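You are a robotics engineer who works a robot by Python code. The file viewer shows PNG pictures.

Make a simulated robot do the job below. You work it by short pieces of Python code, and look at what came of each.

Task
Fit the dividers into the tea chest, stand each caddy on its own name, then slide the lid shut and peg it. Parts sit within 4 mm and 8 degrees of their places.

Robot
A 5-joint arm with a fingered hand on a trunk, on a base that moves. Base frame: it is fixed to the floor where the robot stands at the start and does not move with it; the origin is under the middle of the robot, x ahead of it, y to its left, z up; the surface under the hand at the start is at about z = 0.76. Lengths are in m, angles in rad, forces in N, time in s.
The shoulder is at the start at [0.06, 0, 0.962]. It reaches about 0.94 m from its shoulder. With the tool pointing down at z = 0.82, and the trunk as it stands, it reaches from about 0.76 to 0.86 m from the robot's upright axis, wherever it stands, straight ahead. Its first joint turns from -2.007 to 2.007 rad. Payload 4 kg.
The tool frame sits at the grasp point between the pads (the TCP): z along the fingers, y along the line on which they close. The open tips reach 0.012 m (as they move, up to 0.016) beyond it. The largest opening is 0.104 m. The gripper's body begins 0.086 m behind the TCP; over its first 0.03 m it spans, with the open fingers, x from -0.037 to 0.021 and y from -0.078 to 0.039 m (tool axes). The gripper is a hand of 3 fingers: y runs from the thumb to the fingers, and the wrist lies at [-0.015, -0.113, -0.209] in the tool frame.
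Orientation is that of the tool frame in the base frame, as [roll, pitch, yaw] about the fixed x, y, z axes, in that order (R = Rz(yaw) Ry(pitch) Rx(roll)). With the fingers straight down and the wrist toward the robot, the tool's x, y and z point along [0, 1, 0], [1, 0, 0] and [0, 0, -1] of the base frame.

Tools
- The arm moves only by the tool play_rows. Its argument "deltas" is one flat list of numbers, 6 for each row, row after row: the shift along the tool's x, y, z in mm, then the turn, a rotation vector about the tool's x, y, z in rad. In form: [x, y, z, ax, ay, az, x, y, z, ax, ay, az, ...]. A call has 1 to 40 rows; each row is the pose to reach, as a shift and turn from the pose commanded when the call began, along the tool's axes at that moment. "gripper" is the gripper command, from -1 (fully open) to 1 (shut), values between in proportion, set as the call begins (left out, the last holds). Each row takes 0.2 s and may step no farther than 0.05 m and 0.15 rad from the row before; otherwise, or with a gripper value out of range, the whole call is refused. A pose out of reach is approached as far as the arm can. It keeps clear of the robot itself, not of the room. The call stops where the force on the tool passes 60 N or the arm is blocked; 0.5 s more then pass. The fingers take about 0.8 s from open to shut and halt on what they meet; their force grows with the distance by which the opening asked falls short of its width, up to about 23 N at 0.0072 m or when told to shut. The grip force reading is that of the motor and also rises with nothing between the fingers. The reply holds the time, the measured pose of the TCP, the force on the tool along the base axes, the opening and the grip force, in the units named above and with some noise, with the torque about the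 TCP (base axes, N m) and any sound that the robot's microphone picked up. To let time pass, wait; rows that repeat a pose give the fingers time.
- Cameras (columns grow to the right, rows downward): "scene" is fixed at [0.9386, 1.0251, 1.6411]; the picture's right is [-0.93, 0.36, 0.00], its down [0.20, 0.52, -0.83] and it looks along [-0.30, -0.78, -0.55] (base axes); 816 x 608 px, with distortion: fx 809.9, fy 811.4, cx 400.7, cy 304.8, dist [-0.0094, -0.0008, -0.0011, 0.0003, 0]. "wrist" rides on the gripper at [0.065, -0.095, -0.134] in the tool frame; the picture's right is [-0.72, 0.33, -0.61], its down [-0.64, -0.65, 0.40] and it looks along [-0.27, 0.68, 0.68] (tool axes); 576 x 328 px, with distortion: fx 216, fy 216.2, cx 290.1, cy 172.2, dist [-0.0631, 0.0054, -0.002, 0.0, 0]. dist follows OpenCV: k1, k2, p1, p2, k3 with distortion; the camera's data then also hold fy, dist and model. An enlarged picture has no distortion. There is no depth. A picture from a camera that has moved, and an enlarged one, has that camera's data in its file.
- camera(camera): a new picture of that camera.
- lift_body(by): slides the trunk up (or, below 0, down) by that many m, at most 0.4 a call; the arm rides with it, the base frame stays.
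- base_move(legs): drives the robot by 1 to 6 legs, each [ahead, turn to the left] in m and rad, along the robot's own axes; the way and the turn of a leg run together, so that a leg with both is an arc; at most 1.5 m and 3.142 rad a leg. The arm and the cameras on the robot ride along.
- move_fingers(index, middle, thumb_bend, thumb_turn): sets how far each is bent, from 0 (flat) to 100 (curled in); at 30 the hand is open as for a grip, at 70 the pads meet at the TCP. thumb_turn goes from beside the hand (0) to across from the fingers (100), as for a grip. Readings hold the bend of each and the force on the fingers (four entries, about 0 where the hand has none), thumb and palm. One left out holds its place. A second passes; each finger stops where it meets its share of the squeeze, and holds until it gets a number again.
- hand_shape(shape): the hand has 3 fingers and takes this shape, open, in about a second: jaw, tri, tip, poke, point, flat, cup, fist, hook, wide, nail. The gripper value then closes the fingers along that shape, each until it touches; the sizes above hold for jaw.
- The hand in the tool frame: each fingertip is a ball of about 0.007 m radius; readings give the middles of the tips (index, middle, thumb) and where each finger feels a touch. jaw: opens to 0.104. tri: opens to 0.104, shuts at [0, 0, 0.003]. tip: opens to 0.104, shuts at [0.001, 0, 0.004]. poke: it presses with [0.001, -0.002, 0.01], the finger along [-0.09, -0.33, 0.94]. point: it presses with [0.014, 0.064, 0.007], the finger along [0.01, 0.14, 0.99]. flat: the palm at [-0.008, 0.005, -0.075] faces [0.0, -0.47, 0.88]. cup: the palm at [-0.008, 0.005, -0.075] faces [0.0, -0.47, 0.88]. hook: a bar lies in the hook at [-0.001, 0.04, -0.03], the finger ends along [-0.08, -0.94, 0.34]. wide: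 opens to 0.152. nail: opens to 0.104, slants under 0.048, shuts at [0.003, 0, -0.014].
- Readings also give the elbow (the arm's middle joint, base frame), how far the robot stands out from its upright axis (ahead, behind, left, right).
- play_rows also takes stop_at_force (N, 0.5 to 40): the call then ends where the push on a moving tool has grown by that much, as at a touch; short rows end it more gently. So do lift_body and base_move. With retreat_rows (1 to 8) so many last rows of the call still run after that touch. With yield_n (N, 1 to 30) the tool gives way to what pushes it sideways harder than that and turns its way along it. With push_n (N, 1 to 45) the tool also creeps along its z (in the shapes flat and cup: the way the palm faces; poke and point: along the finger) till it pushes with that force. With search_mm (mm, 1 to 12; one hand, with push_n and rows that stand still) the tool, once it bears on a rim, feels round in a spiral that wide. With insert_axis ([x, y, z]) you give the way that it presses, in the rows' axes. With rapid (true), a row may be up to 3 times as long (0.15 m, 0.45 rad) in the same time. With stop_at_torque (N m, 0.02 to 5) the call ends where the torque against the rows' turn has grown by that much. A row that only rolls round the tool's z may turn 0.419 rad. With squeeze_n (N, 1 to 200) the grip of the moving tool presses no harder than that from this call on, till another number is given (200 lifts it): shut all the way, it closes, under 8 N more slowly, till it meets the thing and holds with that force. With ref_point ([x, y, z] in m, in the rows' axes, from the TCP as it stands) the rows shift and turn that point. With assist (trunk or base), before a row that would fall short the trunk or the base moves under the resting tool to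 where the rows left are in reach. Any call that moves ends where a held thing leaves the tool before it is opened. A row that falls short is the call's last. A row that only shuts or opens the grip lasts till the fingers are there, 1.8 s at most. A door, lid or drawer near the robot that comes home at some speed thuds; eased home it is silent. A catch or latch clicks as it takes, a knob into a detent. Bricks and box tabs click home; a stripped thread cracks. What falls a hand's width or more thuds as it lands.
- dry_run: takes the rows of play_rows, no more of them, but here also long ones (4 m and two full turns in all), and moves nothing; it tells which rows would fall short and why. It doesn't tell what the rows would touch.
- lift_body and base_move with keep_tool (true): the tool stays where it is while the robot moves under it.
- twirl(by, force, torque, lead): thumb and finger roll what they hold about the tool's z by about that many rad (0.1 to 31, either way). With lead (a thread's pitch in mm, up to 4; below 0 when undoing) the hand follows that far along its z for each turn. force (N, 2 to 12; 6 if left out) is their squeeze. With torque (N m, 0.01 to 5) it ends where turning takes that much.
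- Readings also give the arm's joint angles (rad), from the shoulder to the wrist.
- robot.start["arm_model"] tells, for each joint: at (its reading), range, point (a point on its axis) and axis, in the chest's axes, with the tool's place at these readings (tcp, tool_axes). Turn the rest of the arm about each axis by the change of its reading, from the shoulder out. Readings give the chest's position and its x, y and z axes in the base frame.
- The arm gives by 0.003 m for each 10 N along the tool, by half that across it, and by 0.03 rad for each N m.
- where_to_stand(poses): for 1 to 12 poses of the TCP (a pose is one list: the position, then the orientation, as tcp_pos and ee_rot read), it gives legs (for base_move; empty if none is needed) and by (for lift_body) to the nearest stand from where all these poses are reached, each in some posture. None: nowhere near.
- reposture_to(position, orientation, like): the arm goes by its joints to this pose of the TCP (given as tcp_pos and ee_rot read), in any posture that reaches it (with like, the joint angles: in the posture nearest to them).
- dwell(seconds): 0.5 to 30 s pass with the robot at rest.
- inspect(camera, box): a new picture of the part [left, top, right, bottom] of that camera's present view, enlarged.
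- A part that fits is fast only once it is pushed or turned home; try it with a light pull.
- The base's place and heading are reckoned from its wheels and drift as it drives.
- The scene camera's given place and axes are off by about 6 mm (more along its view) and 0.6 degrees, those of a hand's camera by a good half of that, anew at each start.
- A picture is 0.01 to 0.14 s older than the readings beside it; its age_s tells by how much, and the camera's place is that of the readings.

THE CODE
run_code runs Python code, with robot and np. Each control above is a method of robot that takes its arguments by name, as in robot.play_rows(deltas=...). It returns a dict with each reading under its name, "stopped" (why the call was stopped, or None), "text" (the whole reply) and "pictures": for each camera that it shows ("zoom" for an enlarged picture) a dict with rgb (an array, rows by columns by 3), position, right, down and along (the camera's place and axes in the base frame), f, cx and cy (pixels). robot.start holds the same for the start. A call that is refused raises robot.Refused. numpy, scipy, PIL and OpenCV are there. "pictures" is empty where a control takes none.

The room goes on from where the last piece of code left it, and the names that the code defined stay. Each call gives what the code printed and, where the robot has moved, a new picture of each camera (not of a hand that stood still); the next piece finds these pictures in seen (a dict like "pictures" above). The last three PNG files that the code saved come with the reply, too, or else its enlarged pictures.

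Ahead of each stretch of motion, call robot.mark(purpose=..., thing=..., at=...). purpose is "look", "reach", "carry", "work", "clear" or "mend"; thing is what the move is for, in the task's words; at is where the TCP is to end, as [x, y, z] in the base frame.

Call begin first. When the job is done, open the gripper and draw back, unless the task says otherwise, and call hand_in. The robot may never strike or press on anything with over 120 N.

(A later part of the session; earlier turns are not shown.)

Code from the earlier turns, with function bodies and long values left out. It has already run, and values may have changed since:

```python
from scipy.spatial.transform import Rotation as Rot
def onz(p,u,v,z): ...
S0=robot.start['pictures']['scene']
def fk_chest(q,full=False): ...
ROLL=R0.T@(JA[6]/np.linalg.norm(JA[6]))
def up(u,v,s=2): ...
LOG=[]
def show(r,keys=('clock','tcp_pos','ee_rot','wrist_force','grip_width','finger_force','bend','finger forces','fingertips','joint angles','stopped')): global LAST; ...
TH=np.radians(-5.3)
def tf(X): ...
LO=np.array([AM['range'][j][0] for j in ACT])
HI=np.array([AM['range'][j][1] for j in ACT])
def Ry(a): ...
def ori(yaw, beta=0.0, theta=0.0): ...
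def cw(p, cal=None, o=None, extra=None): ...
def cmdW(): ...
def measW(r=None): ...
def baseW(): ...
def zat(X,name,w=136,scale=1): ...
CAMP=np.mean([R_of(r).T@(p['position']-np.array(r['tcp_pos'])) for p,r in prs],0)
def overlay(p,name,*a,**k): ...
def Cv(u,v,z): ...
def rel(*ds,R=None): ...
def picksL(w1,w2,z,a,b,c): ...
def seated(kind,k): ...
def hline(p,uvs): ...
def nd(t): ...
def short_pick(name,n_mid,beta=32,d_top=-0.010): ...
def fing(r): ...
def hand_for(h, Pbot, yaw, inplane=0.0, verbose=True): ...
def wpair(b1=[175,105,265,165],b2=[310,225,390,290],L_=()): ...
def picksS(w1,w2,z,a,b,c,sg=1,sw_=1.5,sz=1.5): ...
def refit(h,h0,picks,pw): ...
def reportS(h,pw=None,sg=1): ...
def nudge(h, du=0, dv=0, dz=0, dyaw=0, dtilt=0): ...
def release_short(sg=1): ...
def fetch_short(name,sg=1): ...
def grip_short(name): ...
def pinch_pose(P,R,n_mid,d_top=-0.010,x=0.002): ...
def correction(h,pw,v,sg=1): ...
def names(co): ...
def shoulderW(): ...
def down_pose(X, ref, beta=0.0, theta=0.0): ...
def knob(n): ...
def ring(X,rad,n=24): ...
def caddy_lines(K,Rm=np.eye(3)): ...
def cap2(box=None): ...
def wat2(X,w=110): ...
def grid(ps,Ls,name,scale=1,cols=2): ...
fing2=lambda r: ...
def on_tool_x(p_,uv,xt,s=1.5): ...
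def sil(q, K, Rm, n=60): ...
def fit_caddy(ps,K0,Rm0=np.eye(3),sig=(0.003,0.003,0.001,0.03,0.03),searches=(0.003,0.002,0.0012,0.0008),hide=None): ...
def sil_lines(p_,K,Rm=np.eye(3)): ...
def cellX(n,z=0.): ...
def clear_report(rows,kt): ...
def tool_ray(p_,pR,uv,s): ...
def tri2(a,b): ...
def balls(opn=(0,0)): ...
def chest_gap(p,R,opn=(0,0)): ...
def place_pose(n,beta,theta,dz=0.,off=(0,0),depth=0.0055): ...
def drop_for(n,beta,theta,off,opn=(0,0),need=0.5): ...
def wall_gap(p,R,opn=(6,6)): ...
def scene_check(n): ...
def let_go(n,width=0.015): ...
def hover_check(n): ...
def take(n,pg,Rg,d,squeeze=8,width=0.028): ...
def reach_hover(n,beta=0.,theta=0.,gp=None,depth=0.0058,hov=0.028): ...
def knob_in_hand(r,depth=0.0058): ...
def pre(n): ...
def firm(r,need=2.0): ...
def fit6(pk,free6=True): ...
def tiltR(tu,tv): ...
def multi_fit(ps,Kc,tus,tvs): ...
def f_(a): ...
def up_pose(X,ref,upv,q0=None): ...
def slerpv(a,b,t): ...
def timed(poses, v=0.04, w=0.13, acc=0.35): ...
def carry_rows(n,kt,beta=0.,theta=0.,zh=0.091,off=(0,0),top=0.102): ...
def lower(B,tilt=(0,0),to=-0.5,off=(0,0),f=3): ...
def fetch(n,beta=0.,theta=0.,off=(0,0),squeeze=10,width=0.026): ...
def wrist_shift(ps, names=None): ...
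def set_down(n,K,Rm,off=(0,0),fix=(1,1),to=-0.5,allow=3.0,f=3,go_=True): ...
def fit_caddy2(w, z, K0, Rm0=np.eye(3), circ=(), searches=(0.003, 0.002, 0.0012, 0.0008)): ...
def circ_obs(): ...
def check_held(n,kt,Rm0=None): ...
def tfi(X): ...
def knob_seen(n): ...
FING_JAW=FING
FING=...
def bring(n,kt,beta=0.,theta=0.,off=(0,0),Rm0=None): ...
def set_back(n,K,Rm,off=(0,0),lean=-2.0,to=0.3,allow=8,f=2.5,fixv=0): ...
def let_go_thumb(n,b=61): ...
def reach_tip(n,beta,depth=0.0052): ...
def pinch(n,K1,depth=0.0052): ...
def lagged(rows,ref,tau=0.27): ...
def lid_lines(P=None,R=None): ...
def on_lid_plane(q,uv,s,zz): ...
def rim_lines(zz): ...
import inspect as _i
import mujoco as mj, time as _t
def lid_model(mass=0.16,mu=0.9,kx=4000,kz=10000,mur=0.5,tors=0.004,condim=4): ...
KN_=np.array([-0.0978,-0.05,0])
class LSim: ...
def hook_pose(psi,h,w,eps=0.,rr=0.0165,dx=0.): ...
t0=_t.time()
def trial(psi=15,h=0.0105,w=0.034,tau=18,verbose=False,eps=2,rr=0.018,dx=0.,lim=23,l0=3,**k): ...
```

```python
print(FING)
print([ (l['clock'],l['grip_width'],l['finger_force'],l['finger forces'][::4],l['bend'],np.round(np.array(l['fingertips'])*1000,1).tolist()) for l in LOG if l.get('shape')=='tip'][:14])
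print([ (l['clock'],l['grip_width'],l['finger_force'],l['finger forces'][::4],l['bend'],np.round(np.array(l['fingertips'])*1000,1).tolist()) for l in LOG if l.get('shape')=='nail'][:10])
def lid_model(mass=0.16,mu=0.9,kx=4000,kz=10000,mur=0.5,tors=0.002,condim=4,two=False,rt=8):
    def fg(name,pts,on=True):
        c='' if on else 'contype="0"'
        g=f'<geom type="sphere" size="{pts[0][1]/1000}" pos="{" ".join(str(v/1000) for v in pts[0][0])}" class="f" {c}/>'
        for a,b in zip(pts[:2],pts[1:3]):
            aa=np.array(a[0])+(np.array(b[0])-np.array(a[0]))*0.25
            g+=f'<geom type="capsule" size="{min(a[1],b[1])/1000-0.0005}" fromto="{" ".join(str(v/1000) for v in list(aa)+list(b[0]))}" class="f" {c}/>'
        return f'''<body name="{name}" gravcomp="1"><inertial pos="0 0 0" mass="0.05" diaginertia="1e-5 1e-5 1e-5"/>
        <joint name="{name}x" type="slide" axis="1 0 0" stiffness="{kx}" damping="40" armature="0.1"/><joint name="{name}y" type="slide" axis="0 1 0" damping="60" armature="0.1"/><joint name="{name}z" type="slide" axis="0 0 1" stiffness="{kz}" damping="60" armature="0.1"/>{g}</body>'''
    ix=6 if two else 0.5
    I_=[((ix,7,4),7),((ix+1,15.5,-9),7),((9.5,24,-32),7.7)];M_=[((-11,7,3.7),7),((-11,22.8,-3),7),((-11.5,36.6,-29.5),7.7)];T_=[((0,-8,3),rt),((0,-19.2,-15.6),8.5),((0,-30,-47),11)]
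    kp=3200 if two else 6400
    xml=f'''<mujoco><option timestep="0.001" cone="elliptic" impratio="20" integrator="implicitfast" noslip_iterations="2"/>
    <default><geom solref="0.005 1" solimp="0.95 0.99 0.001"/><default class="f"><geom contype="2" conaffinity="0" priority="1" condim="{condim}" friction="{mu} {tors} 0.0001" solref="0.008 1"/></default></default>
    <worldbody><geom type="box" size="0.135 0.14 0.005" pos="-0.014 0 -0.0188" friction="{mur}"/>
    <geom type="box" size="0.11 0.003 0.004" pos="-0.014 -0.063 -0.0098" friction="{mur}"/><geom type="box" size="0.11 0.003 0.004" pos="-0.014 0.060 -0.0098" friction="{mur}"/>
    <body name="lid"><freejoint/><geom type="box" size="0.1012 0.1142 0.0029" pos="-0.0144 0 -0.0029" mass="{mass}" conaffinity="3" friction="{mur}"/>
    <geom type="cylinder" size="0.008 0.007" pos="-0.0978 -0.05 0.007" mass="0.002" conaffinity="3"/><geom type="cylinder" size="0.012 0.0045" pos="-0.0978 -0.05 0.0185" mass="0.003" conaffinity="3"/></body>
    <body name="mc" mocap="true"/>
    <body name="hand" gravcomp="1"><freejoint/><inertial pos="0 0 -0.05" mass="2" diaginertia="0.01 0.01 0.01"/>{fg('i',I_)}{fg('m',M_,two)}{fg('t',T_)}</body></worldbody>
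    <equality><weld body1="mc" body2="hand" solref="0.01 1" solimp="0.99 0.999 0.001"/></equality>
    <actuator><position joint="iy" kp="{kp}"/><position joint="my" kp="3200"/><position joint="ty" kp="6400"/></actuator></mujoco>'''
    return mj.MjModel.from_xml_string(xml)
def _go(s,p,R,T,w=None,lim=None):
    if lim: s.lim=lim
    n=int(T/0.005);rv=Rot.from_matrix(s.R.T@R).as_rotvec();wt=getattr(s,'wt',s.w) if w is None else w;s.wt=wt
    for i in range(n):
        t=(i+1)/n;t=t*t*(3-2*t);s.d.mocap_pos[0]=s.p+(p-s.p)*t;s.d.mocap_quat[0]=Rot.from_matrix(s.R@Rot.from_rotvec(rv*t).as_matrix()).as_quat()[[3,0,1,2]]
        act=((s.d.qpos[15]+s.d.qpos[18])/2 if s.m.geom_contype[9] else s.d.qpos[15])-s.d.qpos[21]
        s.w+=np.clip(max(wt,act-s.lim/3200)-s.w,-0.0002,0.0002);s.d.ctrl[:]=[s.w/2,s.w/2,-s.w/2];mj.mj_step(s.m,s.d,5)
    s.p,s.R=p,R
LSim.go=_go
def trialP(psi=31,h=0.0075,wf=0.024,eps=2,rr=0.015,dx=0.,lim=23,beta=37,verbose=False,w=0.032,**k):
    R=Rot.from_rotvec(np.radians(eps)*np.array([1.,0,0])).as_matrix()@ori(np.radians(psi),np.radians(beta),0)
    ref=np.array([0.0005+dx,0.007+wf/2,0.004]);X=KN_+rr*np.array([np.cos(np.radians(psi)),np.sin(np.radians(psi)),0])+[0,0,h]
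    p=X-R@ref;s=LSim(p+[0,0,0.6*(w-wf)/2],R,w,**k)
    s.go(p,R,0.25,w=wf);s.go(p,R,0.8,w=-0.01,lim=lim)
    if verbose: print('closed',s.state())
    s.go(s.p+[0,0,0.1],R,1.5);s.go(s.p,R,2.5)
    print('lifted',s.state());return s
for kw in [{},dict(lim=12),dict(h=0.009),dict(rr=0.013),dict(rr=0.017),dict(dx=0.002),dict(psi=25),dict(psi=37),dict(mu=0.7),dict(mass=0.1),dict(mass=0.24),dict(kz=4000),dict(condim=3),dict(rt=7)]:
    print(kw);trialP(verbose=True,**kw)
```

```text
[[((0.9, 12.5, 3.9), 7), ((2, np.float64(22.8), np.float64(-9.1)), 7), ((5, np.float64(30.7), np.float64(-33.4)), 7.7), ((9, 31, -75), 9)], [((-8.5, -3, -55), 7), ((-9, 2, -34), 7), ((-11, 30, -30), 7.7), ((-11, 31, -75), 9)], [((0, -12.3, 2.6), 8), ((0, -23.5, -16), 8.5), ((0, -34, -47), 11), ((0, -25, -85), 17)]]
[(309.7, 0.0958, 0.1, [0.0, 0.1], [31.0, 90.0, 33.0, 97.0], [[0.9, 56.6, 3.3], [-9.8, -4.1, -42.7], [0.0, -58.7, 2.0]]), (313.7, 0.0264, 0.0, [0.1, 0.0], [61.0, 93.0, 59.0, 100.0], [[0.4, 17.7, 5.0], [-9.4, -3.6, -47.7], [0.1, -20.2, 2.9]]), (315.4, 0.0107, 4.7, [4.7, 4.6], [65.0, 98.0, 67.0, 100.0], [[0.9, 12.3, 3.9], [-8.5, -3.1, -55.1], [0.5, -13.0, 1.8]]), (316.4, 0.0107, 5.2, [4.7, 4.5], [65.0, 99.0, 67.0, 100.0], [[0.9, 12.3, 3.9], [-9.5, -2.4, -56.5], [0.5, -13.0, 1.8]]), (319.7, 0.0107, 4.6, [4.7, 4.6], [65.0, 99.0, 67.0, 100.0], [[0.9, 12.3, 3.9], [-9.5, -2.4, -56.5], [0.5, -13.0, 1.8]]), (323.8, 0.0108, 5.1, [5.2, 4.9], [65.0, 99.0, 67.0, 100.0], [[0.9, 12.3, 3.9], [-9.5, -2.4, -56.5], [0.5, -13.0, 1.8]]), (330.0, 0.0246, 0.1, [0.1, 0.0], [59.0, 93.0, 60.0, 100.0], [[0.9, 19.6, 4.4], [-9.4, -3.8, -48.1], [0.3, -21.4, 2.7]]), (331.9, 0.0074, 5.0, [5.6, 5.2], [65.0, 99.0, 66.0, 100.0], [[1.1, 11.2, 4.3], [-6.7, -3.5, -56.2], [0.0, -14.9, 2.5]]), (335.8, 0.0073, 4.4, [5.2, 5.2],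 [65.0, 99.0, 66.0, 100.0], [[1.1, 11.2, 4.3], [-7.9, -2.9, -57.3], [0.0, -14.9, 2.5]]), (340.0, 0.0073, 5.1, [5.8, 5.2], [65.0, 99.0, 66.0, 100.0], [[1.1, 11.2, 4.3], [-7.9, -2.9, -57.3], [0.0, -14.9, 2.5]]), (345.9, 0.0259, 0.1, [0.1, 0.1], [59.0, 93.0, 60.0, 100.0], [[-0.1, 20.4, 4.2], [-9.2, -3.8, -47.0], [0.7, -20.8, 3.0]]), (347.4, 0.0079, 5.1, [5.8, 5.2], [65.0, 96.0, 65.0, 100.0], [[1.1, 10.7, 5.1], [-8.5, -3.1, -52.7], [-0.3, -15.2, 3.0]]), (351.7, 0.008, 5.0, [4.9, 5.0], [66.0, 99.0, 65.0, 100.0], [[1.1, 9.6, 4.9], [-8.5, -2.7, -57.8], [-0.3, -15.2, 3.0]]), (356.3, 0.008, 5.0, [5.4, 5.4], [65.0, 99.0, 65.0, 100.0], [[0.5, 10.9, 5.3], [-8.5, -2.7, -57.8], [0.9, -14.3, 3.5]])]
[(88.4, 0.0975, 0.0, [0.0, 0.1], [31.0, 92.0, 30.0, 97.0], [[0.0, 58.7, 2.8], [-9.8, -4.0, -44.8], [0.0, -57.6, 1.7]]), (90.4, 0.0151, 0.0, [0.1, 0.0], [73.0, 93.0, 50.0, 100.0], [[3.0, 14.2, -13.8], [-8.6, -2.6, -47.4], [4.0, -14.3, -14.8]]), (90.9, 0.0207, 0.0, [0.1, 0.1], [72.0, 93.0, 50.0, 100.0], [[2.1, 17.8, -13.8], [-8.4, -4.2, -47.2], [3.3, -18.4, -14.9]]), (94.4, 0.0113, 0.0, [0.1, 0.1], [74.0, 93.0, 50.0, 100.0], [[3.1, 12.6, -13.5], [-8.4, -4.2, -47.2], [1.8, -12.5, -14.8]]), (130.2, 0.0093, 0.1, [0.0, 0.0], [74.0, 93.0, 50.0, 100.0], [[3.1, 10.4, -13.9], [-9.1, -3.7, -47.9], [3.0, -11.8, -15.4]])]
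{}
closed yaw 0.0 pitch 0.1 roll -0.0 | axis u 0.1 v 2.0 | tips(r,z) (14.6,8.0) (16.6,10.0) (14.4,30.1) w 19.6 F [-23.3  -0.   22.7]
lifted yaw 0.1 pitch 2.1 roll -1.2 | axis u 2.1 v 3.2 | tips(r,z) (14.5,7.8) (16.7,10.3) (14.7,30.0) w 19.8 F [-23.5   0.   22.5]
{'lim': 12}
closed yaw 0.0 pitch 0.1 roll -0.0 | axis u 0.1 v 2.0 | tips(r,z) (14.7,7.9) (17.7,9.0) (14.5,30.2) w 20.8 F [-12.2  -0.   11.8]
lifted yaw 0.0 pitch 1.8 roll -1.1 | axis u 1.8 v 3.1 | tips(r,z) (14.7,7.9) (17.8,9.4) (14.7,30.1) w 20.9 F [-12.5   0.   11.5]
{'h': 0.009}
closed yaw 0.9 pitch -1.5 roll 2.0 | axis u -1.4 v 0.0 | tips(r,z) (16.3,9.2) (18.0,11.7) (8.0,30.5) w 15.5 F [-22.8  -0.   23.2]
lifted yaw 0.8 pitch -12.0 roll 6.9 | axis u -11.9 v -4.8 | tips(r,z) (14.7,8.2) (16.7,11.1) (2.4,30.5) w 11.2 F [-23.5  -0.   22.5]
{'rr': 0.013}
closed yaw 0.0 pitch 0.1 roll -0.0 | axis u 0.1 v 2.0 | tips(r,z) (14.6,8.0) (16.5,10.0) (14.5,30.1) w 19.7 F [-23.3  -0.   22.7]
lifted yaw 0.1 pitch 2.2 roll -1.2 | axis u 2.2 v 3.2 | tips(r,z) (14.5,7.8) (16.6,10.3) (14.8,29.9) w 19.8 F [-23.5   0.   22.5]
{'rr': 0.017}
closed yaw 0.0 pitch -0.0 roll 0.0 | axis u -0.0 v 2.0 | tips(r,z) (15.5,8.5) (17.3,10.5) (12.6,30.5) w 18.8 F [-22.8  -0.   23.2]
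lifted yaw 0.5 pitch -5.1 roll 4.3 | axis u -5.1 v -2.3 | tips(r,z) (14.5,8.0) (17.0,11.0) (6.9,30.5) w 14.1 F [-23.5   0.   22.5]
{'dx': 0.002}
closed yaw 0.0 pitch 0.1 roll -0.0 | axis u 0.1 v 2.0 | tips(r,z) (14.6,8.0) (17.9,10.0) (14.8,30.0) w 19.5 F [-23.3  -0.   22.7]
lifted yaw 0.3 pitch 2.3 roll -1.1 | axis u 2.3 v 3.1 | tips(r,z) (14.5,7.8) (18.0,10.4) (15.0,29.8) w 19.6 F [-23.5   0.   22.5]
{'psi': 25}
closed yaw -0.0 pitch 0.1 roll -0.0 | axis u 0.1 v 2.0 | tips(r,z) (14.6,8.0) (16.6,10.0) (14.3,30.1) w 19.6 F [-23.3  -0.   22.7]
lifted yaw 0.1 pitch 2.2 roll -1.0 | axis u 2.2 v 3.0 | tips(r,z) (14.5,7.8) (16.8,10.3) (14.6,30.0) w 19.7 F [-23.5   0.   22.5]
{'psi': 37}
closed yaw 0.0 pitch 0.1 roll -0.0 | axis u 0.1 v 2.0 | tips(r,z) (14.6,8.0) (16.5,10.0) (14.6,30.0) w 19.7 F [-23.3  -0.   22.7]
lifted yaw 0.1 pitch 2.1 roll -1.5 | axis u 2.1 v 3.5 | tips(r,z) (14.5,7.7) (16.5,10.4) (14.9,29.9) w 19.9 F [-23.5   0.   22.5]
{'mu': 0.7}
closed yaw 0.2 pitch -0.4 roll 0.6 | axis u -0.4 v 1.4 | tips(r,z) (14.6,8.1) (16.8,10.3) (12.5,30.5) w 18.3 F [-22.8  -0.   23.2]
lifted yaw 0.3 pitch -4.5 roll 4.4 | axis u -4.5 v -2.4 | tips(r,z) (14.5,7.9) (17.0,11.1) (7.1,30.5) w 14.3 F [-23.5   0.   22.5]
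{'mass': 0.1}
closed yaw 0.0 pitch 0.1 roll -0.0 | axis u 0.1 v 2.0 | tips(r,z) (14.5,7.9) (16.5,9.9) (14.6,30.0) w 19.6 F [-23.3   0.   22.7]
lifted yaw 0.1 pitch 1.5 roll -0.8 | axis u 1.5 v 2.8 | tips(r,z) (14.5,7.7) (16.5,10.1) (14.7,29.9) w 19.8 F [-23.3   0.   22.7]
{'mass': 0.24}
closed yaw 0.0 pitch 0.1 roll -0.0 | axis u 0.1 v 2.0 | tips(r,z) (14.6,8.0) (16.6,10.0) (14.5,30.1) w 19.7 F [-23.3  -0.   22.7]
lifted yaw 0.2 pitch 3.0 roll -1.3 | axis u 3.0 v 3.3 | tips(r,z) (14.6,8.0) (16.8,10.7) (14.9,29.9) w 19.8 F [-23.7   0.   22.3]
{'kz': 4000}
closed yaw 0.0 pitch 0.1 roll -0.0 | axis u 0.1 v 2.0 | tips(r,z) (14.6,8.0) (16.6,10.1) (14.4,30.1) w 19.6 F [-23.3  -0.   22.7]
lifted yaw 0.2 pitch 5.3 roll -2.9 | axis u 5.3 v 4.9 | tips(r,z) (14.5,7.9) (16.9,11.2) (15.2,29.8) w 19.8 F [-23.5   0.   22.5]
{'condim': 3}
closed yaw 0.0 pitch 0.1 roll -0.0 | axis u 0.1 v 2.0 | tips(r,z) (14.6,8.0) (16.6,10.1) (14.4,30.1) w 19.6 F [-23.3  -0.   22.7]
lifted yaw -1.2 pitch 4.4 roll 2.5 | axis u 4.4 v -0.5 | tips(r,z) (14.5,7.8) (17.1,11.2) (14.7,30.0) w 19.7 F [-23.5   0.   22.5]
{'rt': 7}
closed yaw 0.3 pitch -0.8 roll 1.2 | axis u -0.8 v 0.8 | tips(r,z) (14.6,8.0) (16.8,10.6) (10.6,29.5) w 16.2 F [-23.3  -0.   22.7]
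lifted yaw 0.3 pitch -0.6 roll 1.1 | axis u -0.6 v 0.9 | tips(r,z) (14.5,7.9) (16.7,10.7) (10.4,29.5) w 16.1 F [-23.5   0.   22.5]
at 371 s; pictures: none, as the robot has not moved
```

```python
print([ (l['clock'],l['bend'],l['finger forces'][::4],np.round(np.array(l['fingertips'])*1000,1).tolist()) for l in LOG if l.get('shape')=='fingers'])
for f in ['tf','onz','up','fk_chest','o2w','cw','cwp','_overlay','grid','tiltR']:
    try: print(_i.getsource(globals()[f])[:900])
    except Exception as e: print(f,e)
print(HI,LO,baseW(),shoulderW())
q=np.array(LAST['joint angles']);best=[]
for q3 in (0.035,0.1,0.15,0.2,0.25,0.3,0.4,0.5):
    q[3]=q3;o=fk_chest(q,True);best.append((q3,round(float(np.linalg.norm(o[2][5]-o[2][1])),4)))
print(best);q[3]=2.566;o=fk_chest(q,True);print('min',np.linalg.norm(o[2][5]-o[2][1]))
print([ (l['clock'],l['robot x, y, heading']) for i,l in enumerate(LOG) if i and np.linalg.norm(np.array(l['robot x, y, heading'])-LOG[i-1]['robot x, y, heading'])>0.008])
print([(l['clock'],l['stopped']) for l in LOG if l.get('stopped')])
```

```text
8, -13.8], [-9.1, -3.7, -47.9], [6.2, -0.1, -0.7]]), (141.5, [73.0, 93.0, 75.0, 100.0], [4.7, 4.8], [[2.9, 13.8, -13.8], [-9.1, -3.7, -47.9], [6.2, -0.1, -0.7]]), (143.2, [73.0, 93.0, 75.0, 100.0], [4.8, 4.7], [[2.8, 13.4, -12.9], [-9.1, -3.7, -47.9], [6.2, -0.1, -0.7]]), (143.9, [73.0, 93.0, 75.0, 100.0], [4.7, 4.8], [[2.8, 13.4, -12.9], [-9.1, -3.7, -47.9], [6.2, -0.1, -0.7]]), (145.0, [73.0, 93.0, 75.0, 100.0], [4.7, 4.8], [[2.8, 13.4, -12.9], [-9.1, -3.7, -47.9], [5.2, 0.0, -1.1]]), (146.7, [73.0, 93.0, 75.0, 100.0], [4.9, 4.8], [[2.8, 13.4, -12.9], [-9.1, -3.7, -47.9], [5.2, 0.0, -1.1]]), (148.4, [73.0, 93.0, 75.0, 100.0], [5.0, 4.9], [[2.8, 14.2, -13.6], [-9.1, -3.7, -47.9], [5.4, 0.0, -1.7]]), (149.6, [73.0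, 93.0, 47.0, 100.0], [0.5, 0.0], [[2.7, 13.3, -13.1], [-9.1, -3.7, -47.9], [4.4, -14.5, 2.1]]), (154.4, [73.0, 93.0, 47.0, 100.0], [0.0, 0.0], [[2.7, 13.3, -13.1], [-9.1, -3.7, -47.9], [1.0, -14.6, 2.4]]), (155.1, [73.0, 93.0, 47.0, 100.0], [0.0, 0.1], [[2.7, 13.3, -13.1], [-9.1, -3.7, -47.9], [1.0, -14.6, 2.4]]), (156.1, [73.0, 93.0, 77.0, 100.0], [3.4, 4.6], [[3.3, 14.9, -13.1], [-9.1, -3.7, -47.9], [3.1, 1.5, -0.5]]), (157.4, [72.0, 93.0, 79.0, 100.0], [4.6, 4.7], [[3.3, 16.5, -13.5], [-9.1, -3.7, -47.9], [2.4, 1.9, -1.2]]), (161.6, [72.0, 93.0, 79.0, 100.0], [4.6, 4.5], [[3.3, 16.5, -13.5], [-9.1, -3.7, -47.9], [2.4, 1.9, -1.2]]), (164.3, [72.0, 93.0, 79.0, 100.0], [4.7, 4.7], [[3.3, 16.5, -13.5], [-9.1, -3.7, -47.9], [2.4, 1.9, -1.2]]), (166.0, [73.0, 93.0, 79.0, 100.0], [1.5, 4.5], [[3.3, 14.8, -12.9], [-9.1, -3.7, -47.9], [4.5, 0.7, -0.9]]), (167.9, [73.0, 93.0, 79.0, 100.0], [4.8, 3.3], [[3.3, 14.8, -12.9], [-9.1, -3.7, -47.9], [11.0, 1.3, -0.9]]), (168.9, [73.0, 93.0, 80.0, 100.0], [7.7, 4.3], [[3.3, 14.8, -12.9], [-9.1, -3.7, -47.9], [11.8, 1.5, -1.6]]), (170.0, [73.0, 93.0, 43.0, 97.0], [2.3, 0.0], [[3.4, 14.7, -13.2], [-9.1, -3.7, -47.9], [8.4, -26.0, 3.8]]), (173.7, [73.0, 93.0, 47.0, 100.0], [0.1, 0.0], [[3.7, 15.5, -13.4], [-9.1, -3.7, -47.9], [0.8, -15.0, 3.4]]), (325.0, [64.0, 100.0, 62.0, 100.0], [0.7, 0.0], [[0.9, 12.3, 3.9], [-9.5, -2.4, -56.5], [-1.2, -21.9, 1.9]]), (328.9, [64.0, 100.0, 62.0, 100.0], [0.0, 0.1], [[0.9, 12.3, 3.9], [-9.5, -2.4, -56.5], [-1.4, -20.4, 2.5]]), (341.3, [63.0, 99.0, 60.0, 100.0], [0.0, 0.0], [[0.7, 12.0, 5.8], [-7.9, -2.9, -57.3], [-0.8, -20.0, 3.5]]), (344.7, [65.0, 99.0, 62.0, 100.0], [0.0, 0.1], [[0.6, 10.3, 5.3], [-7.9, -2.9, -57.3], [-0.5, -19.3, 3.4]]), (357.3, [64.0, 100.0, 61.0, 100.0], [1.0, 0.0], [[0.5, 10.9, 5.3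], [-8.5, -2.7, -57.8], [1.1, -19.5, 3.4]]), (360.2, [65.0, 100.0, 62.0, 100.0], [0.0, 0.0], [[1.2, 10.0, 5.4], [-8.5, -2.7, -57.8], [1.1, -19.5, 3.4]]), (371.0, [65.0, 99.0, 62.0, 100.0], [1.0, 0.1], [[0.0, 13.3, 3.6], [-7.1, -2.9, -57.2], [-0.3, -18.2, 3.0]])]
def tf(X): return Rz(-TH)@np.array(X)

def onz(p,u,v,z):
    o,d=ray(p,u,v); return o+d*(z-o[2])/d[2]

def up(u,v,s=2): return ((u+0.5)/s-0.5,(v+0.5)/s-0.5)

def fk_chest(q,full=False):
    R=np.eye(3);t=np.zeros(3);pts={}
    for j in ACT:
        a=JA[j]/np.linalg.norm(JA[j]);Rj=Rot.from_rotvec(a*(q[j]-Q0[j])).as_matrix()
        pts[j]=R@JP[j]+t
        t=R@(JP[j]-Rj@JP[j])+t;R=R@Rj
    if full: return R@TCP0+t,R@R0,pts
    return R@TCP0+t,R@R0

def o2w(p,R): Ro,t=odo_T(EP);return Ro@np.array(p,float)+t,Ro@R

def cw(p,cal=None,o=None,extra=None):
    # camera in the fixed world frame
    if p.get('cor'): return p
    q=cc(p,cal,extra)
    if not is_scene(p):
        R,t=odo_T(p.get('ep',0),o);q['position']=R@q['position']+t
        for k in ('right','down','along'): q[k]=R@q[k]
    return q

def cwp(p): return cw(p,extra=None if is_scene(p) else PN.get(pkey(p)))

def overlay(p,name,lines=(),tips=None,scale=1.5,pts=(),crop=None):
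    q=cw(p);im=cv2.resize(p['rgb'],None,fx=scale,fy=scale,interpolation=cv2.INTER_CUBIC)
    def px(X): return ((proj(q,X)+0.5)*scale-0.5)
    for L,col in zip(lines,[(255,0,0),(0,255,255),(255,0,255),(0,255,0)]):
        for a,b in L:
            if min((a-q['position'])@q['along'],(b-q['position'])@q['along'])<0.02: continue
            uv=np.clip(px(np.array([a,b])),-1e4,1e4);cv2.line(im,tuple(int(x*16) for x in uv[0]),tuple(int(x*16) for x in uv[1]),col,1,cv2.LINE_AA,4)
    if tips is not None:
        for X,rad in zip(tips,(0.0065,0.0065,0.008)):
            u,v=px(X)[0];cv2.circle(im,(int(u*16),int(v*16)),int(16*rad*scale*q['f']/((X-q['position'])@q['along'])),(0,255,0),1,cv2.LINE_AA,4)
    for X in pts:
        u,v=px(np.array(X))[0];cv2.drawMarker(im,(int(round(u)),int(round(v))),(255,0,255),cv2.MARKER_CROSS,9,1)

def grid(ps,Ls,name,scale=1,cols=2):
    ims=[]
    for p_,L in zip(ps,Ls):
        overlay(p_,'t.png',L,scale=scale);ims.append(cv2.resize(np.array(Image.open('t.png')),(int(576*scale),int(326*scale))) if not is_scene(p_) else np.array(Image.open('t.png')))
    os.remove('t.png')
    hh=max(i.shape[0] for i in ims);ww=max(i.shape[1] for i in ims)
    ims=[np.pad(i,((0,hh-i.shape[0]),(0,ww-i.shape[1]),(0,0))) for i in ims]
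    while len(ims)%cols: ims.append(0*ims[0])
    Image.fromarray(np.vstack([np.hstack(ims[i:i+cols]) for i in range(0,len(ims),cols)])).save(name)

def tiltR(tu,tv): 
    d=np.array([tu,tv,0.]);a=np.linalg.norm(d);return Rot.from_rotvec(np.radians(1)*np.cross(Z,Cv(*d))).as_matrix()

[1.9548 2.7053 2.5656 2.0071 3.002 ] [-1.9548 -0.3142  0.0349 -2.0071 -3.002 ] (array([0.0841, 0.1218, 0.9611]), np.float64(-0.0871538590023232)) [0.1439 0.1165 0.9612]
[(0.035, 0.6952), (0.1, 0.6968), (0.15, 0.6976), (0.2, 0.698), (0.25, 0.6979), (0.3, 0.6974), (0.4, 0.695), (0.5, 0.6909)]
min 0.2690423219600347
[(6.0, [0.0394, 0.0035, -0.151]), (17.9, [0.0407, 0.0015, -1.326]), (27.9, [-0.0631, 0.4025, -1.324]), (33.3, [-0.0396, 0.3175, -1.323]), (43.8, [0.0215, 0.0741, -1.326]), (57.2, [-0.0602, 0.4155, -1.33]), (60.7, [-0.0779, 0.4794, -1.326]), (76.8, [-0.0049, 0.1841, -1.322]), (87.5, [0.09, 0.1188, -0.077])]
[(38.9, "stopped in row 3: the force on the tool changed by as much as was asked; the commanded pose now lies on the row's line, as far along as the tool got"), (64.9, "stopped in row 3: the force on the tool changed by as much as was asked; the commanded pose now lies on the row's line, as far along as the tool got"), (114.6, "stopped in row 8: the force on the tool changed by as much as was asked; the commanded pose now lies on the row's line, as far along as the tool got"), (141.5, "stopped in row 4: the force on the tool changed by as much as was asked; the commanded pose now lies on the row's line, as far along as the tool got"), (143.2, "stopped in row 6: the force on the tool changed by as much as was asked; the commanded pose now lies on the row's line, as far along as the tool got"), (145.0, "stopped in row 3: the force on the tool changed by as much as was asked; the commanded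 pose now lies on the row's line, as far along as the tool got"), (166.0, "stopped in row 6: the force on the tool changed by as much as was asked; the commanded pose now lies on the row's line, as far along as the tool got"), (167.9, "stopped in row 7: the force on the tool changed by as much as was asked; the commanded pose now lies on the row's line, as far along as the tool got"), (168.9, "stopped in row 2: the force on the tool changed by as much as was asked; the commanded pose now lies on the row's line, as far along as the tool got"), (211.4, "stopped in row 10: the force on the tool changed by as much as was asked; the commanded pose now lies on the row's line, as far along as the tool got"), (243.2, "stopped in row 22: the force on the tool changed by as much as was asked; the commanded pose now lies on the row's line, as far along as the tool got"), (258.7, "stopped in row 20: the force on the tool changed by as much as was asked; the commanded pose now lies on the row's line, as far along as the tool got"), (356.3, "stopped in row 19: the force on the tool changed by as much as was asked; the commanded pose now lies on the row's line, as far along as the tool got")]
at 371 s; pictures: none, as the robot has not moved
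```

```python
for l in LOG:
    if l.get('shape') in('fingers','nail') and l['clock']<150: print(l['clock'],l['shape'],l['bend'],l['finger forces'][::4],l['grip_width'],l['finger_force'],np.round(np.array(l['fingertips'])[[0,2]]*1000,1).tolist())
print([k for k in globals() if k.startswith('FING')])
for k in globals().copy():
    if k.startswith('FING') and k not in('FING','FING_JAW'): print(k,globals()[k])
for uv in [(1065,845),(1290,1216),(935,665)]:
    X=onz(cw(S0),*up(*uv),0.76);print(X,tf(X))
print(tf(baseW()[0]),TH)
print(robot.start['text'][-900:] if 'text' in robot.start else robot.start.keys())
```

```text
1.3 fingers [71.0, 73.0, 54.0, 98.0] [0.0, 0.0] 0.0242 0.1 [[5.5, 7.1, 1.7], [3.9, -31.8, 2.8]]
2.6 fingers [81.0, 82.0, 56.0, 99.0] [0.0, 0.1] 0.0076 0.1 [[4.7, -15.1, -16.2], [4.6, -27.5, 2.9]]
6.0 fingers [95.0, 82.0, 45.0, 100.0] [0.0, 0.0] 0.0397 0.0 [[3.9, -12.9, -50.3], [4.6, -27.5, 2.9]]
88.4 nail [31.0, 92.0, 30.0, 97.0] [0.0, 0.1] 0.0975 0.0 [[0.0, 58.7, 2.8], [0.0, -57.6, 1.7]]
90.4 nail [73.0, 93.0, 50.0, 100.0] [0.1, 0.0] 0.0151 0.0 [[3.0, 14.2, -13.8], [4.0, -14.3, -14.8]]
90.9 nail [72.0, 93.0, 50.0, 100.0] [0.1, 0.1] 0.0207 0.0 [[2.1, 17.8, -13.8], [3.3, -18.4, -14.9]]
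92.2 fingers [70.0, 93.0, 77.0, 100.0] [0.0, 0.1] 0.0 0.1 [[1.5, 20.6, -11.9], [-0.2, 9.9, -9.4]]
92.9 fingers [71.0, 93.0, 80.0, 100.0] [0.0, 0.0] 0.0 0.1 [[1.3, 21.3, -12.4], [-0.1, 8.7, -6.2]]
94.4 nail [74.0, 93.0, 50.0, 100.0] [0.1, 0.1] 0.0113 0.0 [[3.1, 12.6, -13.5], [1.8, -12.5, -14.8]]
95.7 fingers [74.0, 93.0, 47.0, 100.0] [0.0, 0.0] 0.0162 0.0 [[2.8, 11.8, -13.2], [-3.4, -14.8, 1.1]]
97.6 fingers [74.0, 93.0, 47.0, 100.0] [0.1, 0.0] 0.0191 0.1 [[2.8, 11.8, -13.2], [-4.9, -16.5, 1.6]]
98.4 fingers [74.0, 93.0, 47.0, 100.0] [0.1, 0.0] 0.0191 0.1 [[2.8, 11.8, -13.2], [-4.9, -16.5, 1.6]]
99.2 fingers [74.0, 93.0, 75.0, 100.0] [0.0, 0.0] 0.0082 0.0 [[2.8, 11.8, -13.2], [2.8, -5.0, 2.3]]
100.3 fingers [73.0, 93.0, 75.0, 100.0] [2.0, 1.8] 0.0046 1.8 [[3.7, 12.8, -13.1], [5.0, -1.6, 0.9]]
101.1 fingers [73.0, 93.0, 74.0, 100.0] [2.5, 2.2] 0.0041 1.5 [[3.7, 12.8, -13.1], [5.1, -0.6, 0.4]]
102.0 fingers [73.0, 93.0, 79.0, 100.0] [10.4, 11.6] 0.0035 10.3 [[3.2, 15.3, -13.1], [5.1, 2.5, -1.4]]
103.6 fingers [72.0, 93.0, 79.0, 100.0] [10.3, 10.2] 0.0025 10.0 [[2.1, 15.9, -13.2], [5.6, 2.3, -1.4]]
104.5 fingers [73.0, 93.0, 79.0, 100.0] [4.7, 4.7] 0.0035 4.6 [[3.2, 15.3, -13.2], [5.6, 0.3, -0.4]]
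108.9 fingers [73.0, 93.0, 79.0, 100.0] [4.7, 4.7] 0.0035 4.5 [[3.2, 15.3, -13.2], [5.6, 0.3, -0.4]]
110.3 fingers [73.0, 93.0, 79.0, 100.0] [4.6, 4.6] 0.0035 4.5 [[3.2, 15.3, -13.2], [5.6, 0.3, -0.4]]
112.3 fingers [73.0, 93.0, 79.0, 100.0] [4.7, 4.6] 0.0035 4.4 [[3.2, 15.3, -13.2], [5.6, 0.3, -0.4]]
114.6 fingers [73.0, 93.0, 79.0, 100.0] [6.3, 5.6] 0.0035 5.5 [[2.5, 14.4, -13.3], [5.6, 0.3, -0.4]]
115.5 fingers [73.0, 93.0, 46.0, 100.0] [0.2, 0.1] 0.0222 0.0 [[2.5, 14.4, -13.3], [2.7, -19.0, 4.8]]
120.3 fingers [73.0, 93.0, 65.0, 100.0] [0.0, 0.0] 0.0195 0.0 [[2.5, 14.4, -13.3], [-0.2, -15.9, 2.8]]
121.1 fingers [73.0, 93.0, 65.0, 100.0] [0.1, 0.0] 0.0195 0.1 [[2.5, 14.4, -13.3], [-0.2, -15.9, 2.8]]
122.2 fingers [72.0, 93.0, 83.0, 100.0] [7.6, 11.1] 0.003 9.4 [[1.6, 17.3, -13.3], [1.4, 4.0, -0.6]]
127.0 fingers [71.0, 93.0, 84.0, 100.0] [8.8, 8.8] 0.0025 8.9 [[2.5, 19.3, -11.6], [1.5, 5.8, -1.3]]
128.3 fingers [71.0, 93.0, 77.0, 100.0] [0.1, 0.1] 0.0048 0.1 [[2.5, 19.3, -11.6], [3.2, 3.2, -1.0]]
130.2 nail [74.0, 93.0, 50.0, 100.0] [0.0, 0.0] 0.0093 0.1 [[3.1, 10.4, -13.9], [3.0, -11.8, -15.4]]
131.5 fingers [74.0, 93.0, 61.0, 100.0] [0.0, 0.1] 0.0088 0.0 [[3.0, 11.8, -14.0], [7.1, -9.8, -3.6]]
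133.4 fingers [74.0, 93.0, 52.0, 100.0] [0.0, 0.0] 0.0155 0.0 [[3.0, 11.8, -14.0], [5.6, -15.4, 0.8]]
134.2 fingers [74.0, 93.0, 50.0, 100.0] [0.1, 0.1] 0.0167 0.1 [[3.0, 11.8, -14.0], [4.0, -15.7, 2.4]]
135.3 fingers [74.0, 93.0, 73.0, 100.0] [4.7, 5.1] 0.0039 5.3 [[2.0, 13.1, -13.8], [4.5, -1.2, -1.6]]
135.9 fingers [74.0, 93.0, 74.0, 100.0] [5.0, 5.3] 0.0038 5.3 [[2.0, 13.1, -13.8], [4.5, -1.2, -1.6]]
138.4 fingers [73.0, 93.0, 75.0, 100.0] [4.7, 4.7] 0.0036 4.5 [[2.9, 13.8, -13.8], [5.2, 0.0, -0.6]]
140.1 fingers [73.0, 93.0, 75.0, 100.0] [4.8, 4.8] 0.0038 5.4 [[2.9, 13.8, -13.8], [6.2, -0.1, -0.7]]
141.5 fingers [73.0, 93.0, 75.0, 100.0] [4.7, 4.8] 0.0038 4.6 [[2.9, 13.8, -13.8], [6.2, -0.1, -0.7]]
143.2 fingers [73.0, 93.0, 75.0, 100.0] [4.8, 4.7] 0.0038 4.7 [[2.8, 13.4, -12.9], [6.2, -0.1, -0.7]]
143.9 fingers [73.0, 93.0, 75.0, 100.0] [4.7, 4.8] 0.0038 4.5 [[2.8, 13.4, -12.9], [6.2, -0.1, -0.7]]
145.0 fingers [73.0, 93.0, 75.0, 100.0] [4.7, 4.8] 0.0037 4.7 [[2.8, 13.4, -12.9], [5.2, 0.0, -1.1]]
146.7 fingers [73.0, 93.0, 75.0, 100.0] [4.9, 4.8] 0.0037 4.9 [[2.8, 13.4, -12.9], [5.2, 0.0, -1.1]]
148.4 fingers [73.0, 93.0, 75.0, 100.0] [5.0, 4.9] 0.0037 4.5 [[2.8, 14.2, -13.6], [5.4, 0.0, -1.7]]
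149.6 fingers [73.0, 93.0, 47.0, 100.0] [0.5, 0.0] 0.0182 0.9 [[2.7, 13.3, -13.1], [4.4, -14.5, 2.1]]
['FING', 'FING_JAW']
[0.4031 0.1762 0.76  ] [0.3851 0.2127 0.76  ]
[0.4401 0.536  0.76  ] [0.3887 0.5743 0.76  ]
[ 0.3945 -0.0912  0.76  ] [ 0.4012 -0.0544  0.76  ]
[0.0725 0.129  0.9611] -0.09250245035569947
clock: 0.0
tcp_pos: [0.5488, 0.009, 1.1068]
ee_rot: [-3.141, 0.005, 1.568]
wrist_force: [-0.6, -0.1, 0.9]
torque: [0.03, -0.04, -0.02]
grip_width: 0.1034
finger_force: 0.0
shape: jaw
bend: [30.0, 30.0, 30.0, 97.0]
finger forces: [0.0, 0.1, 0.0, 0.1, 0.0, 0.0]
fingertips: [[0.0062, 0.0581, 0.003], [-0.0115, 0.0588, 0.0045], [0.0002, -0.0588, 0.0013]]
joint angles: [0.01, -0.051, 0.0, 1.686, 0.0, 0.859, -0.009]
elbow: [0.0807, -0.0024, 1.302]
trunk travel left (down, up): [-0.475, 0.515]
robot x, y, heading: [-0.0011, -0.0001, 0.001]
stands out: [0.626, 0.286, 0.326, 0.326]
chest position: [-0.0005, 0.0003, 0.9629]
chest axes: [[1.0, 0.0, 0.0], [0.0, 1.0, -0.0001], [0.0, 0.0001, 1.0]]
at 371 s; pictures: none, as the robot has not moved
```

```python
p,R=measW()
pz=zat(p+R@np.array([0,0.01,-0.045]),'f_s.png',w=136,scale=1)
def fing_lines(p,R,F):
    return np.array([[p+R@np.array(a[0],float)/1000,p+R@np.array(b[0],float)/1000] for f in F for a,b in zip(f[:-1],f[1:])])
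overlay(pz,'f_s.png',[fing_lines(p,R,FING)],scale=1.5)
pw=cap2([170,20,450,180]);overlay(pw,'f_w.png',[fing_lines(*cmdW(),FING)],scale=2)
pw0=cap2();overlay(pw0,'f_w0.png',[fing_lines(*cmdW(),FING)],scale=2)
```

```text
at 371 s; pictures: f_s.png, f_w.png, f_w0.png
```

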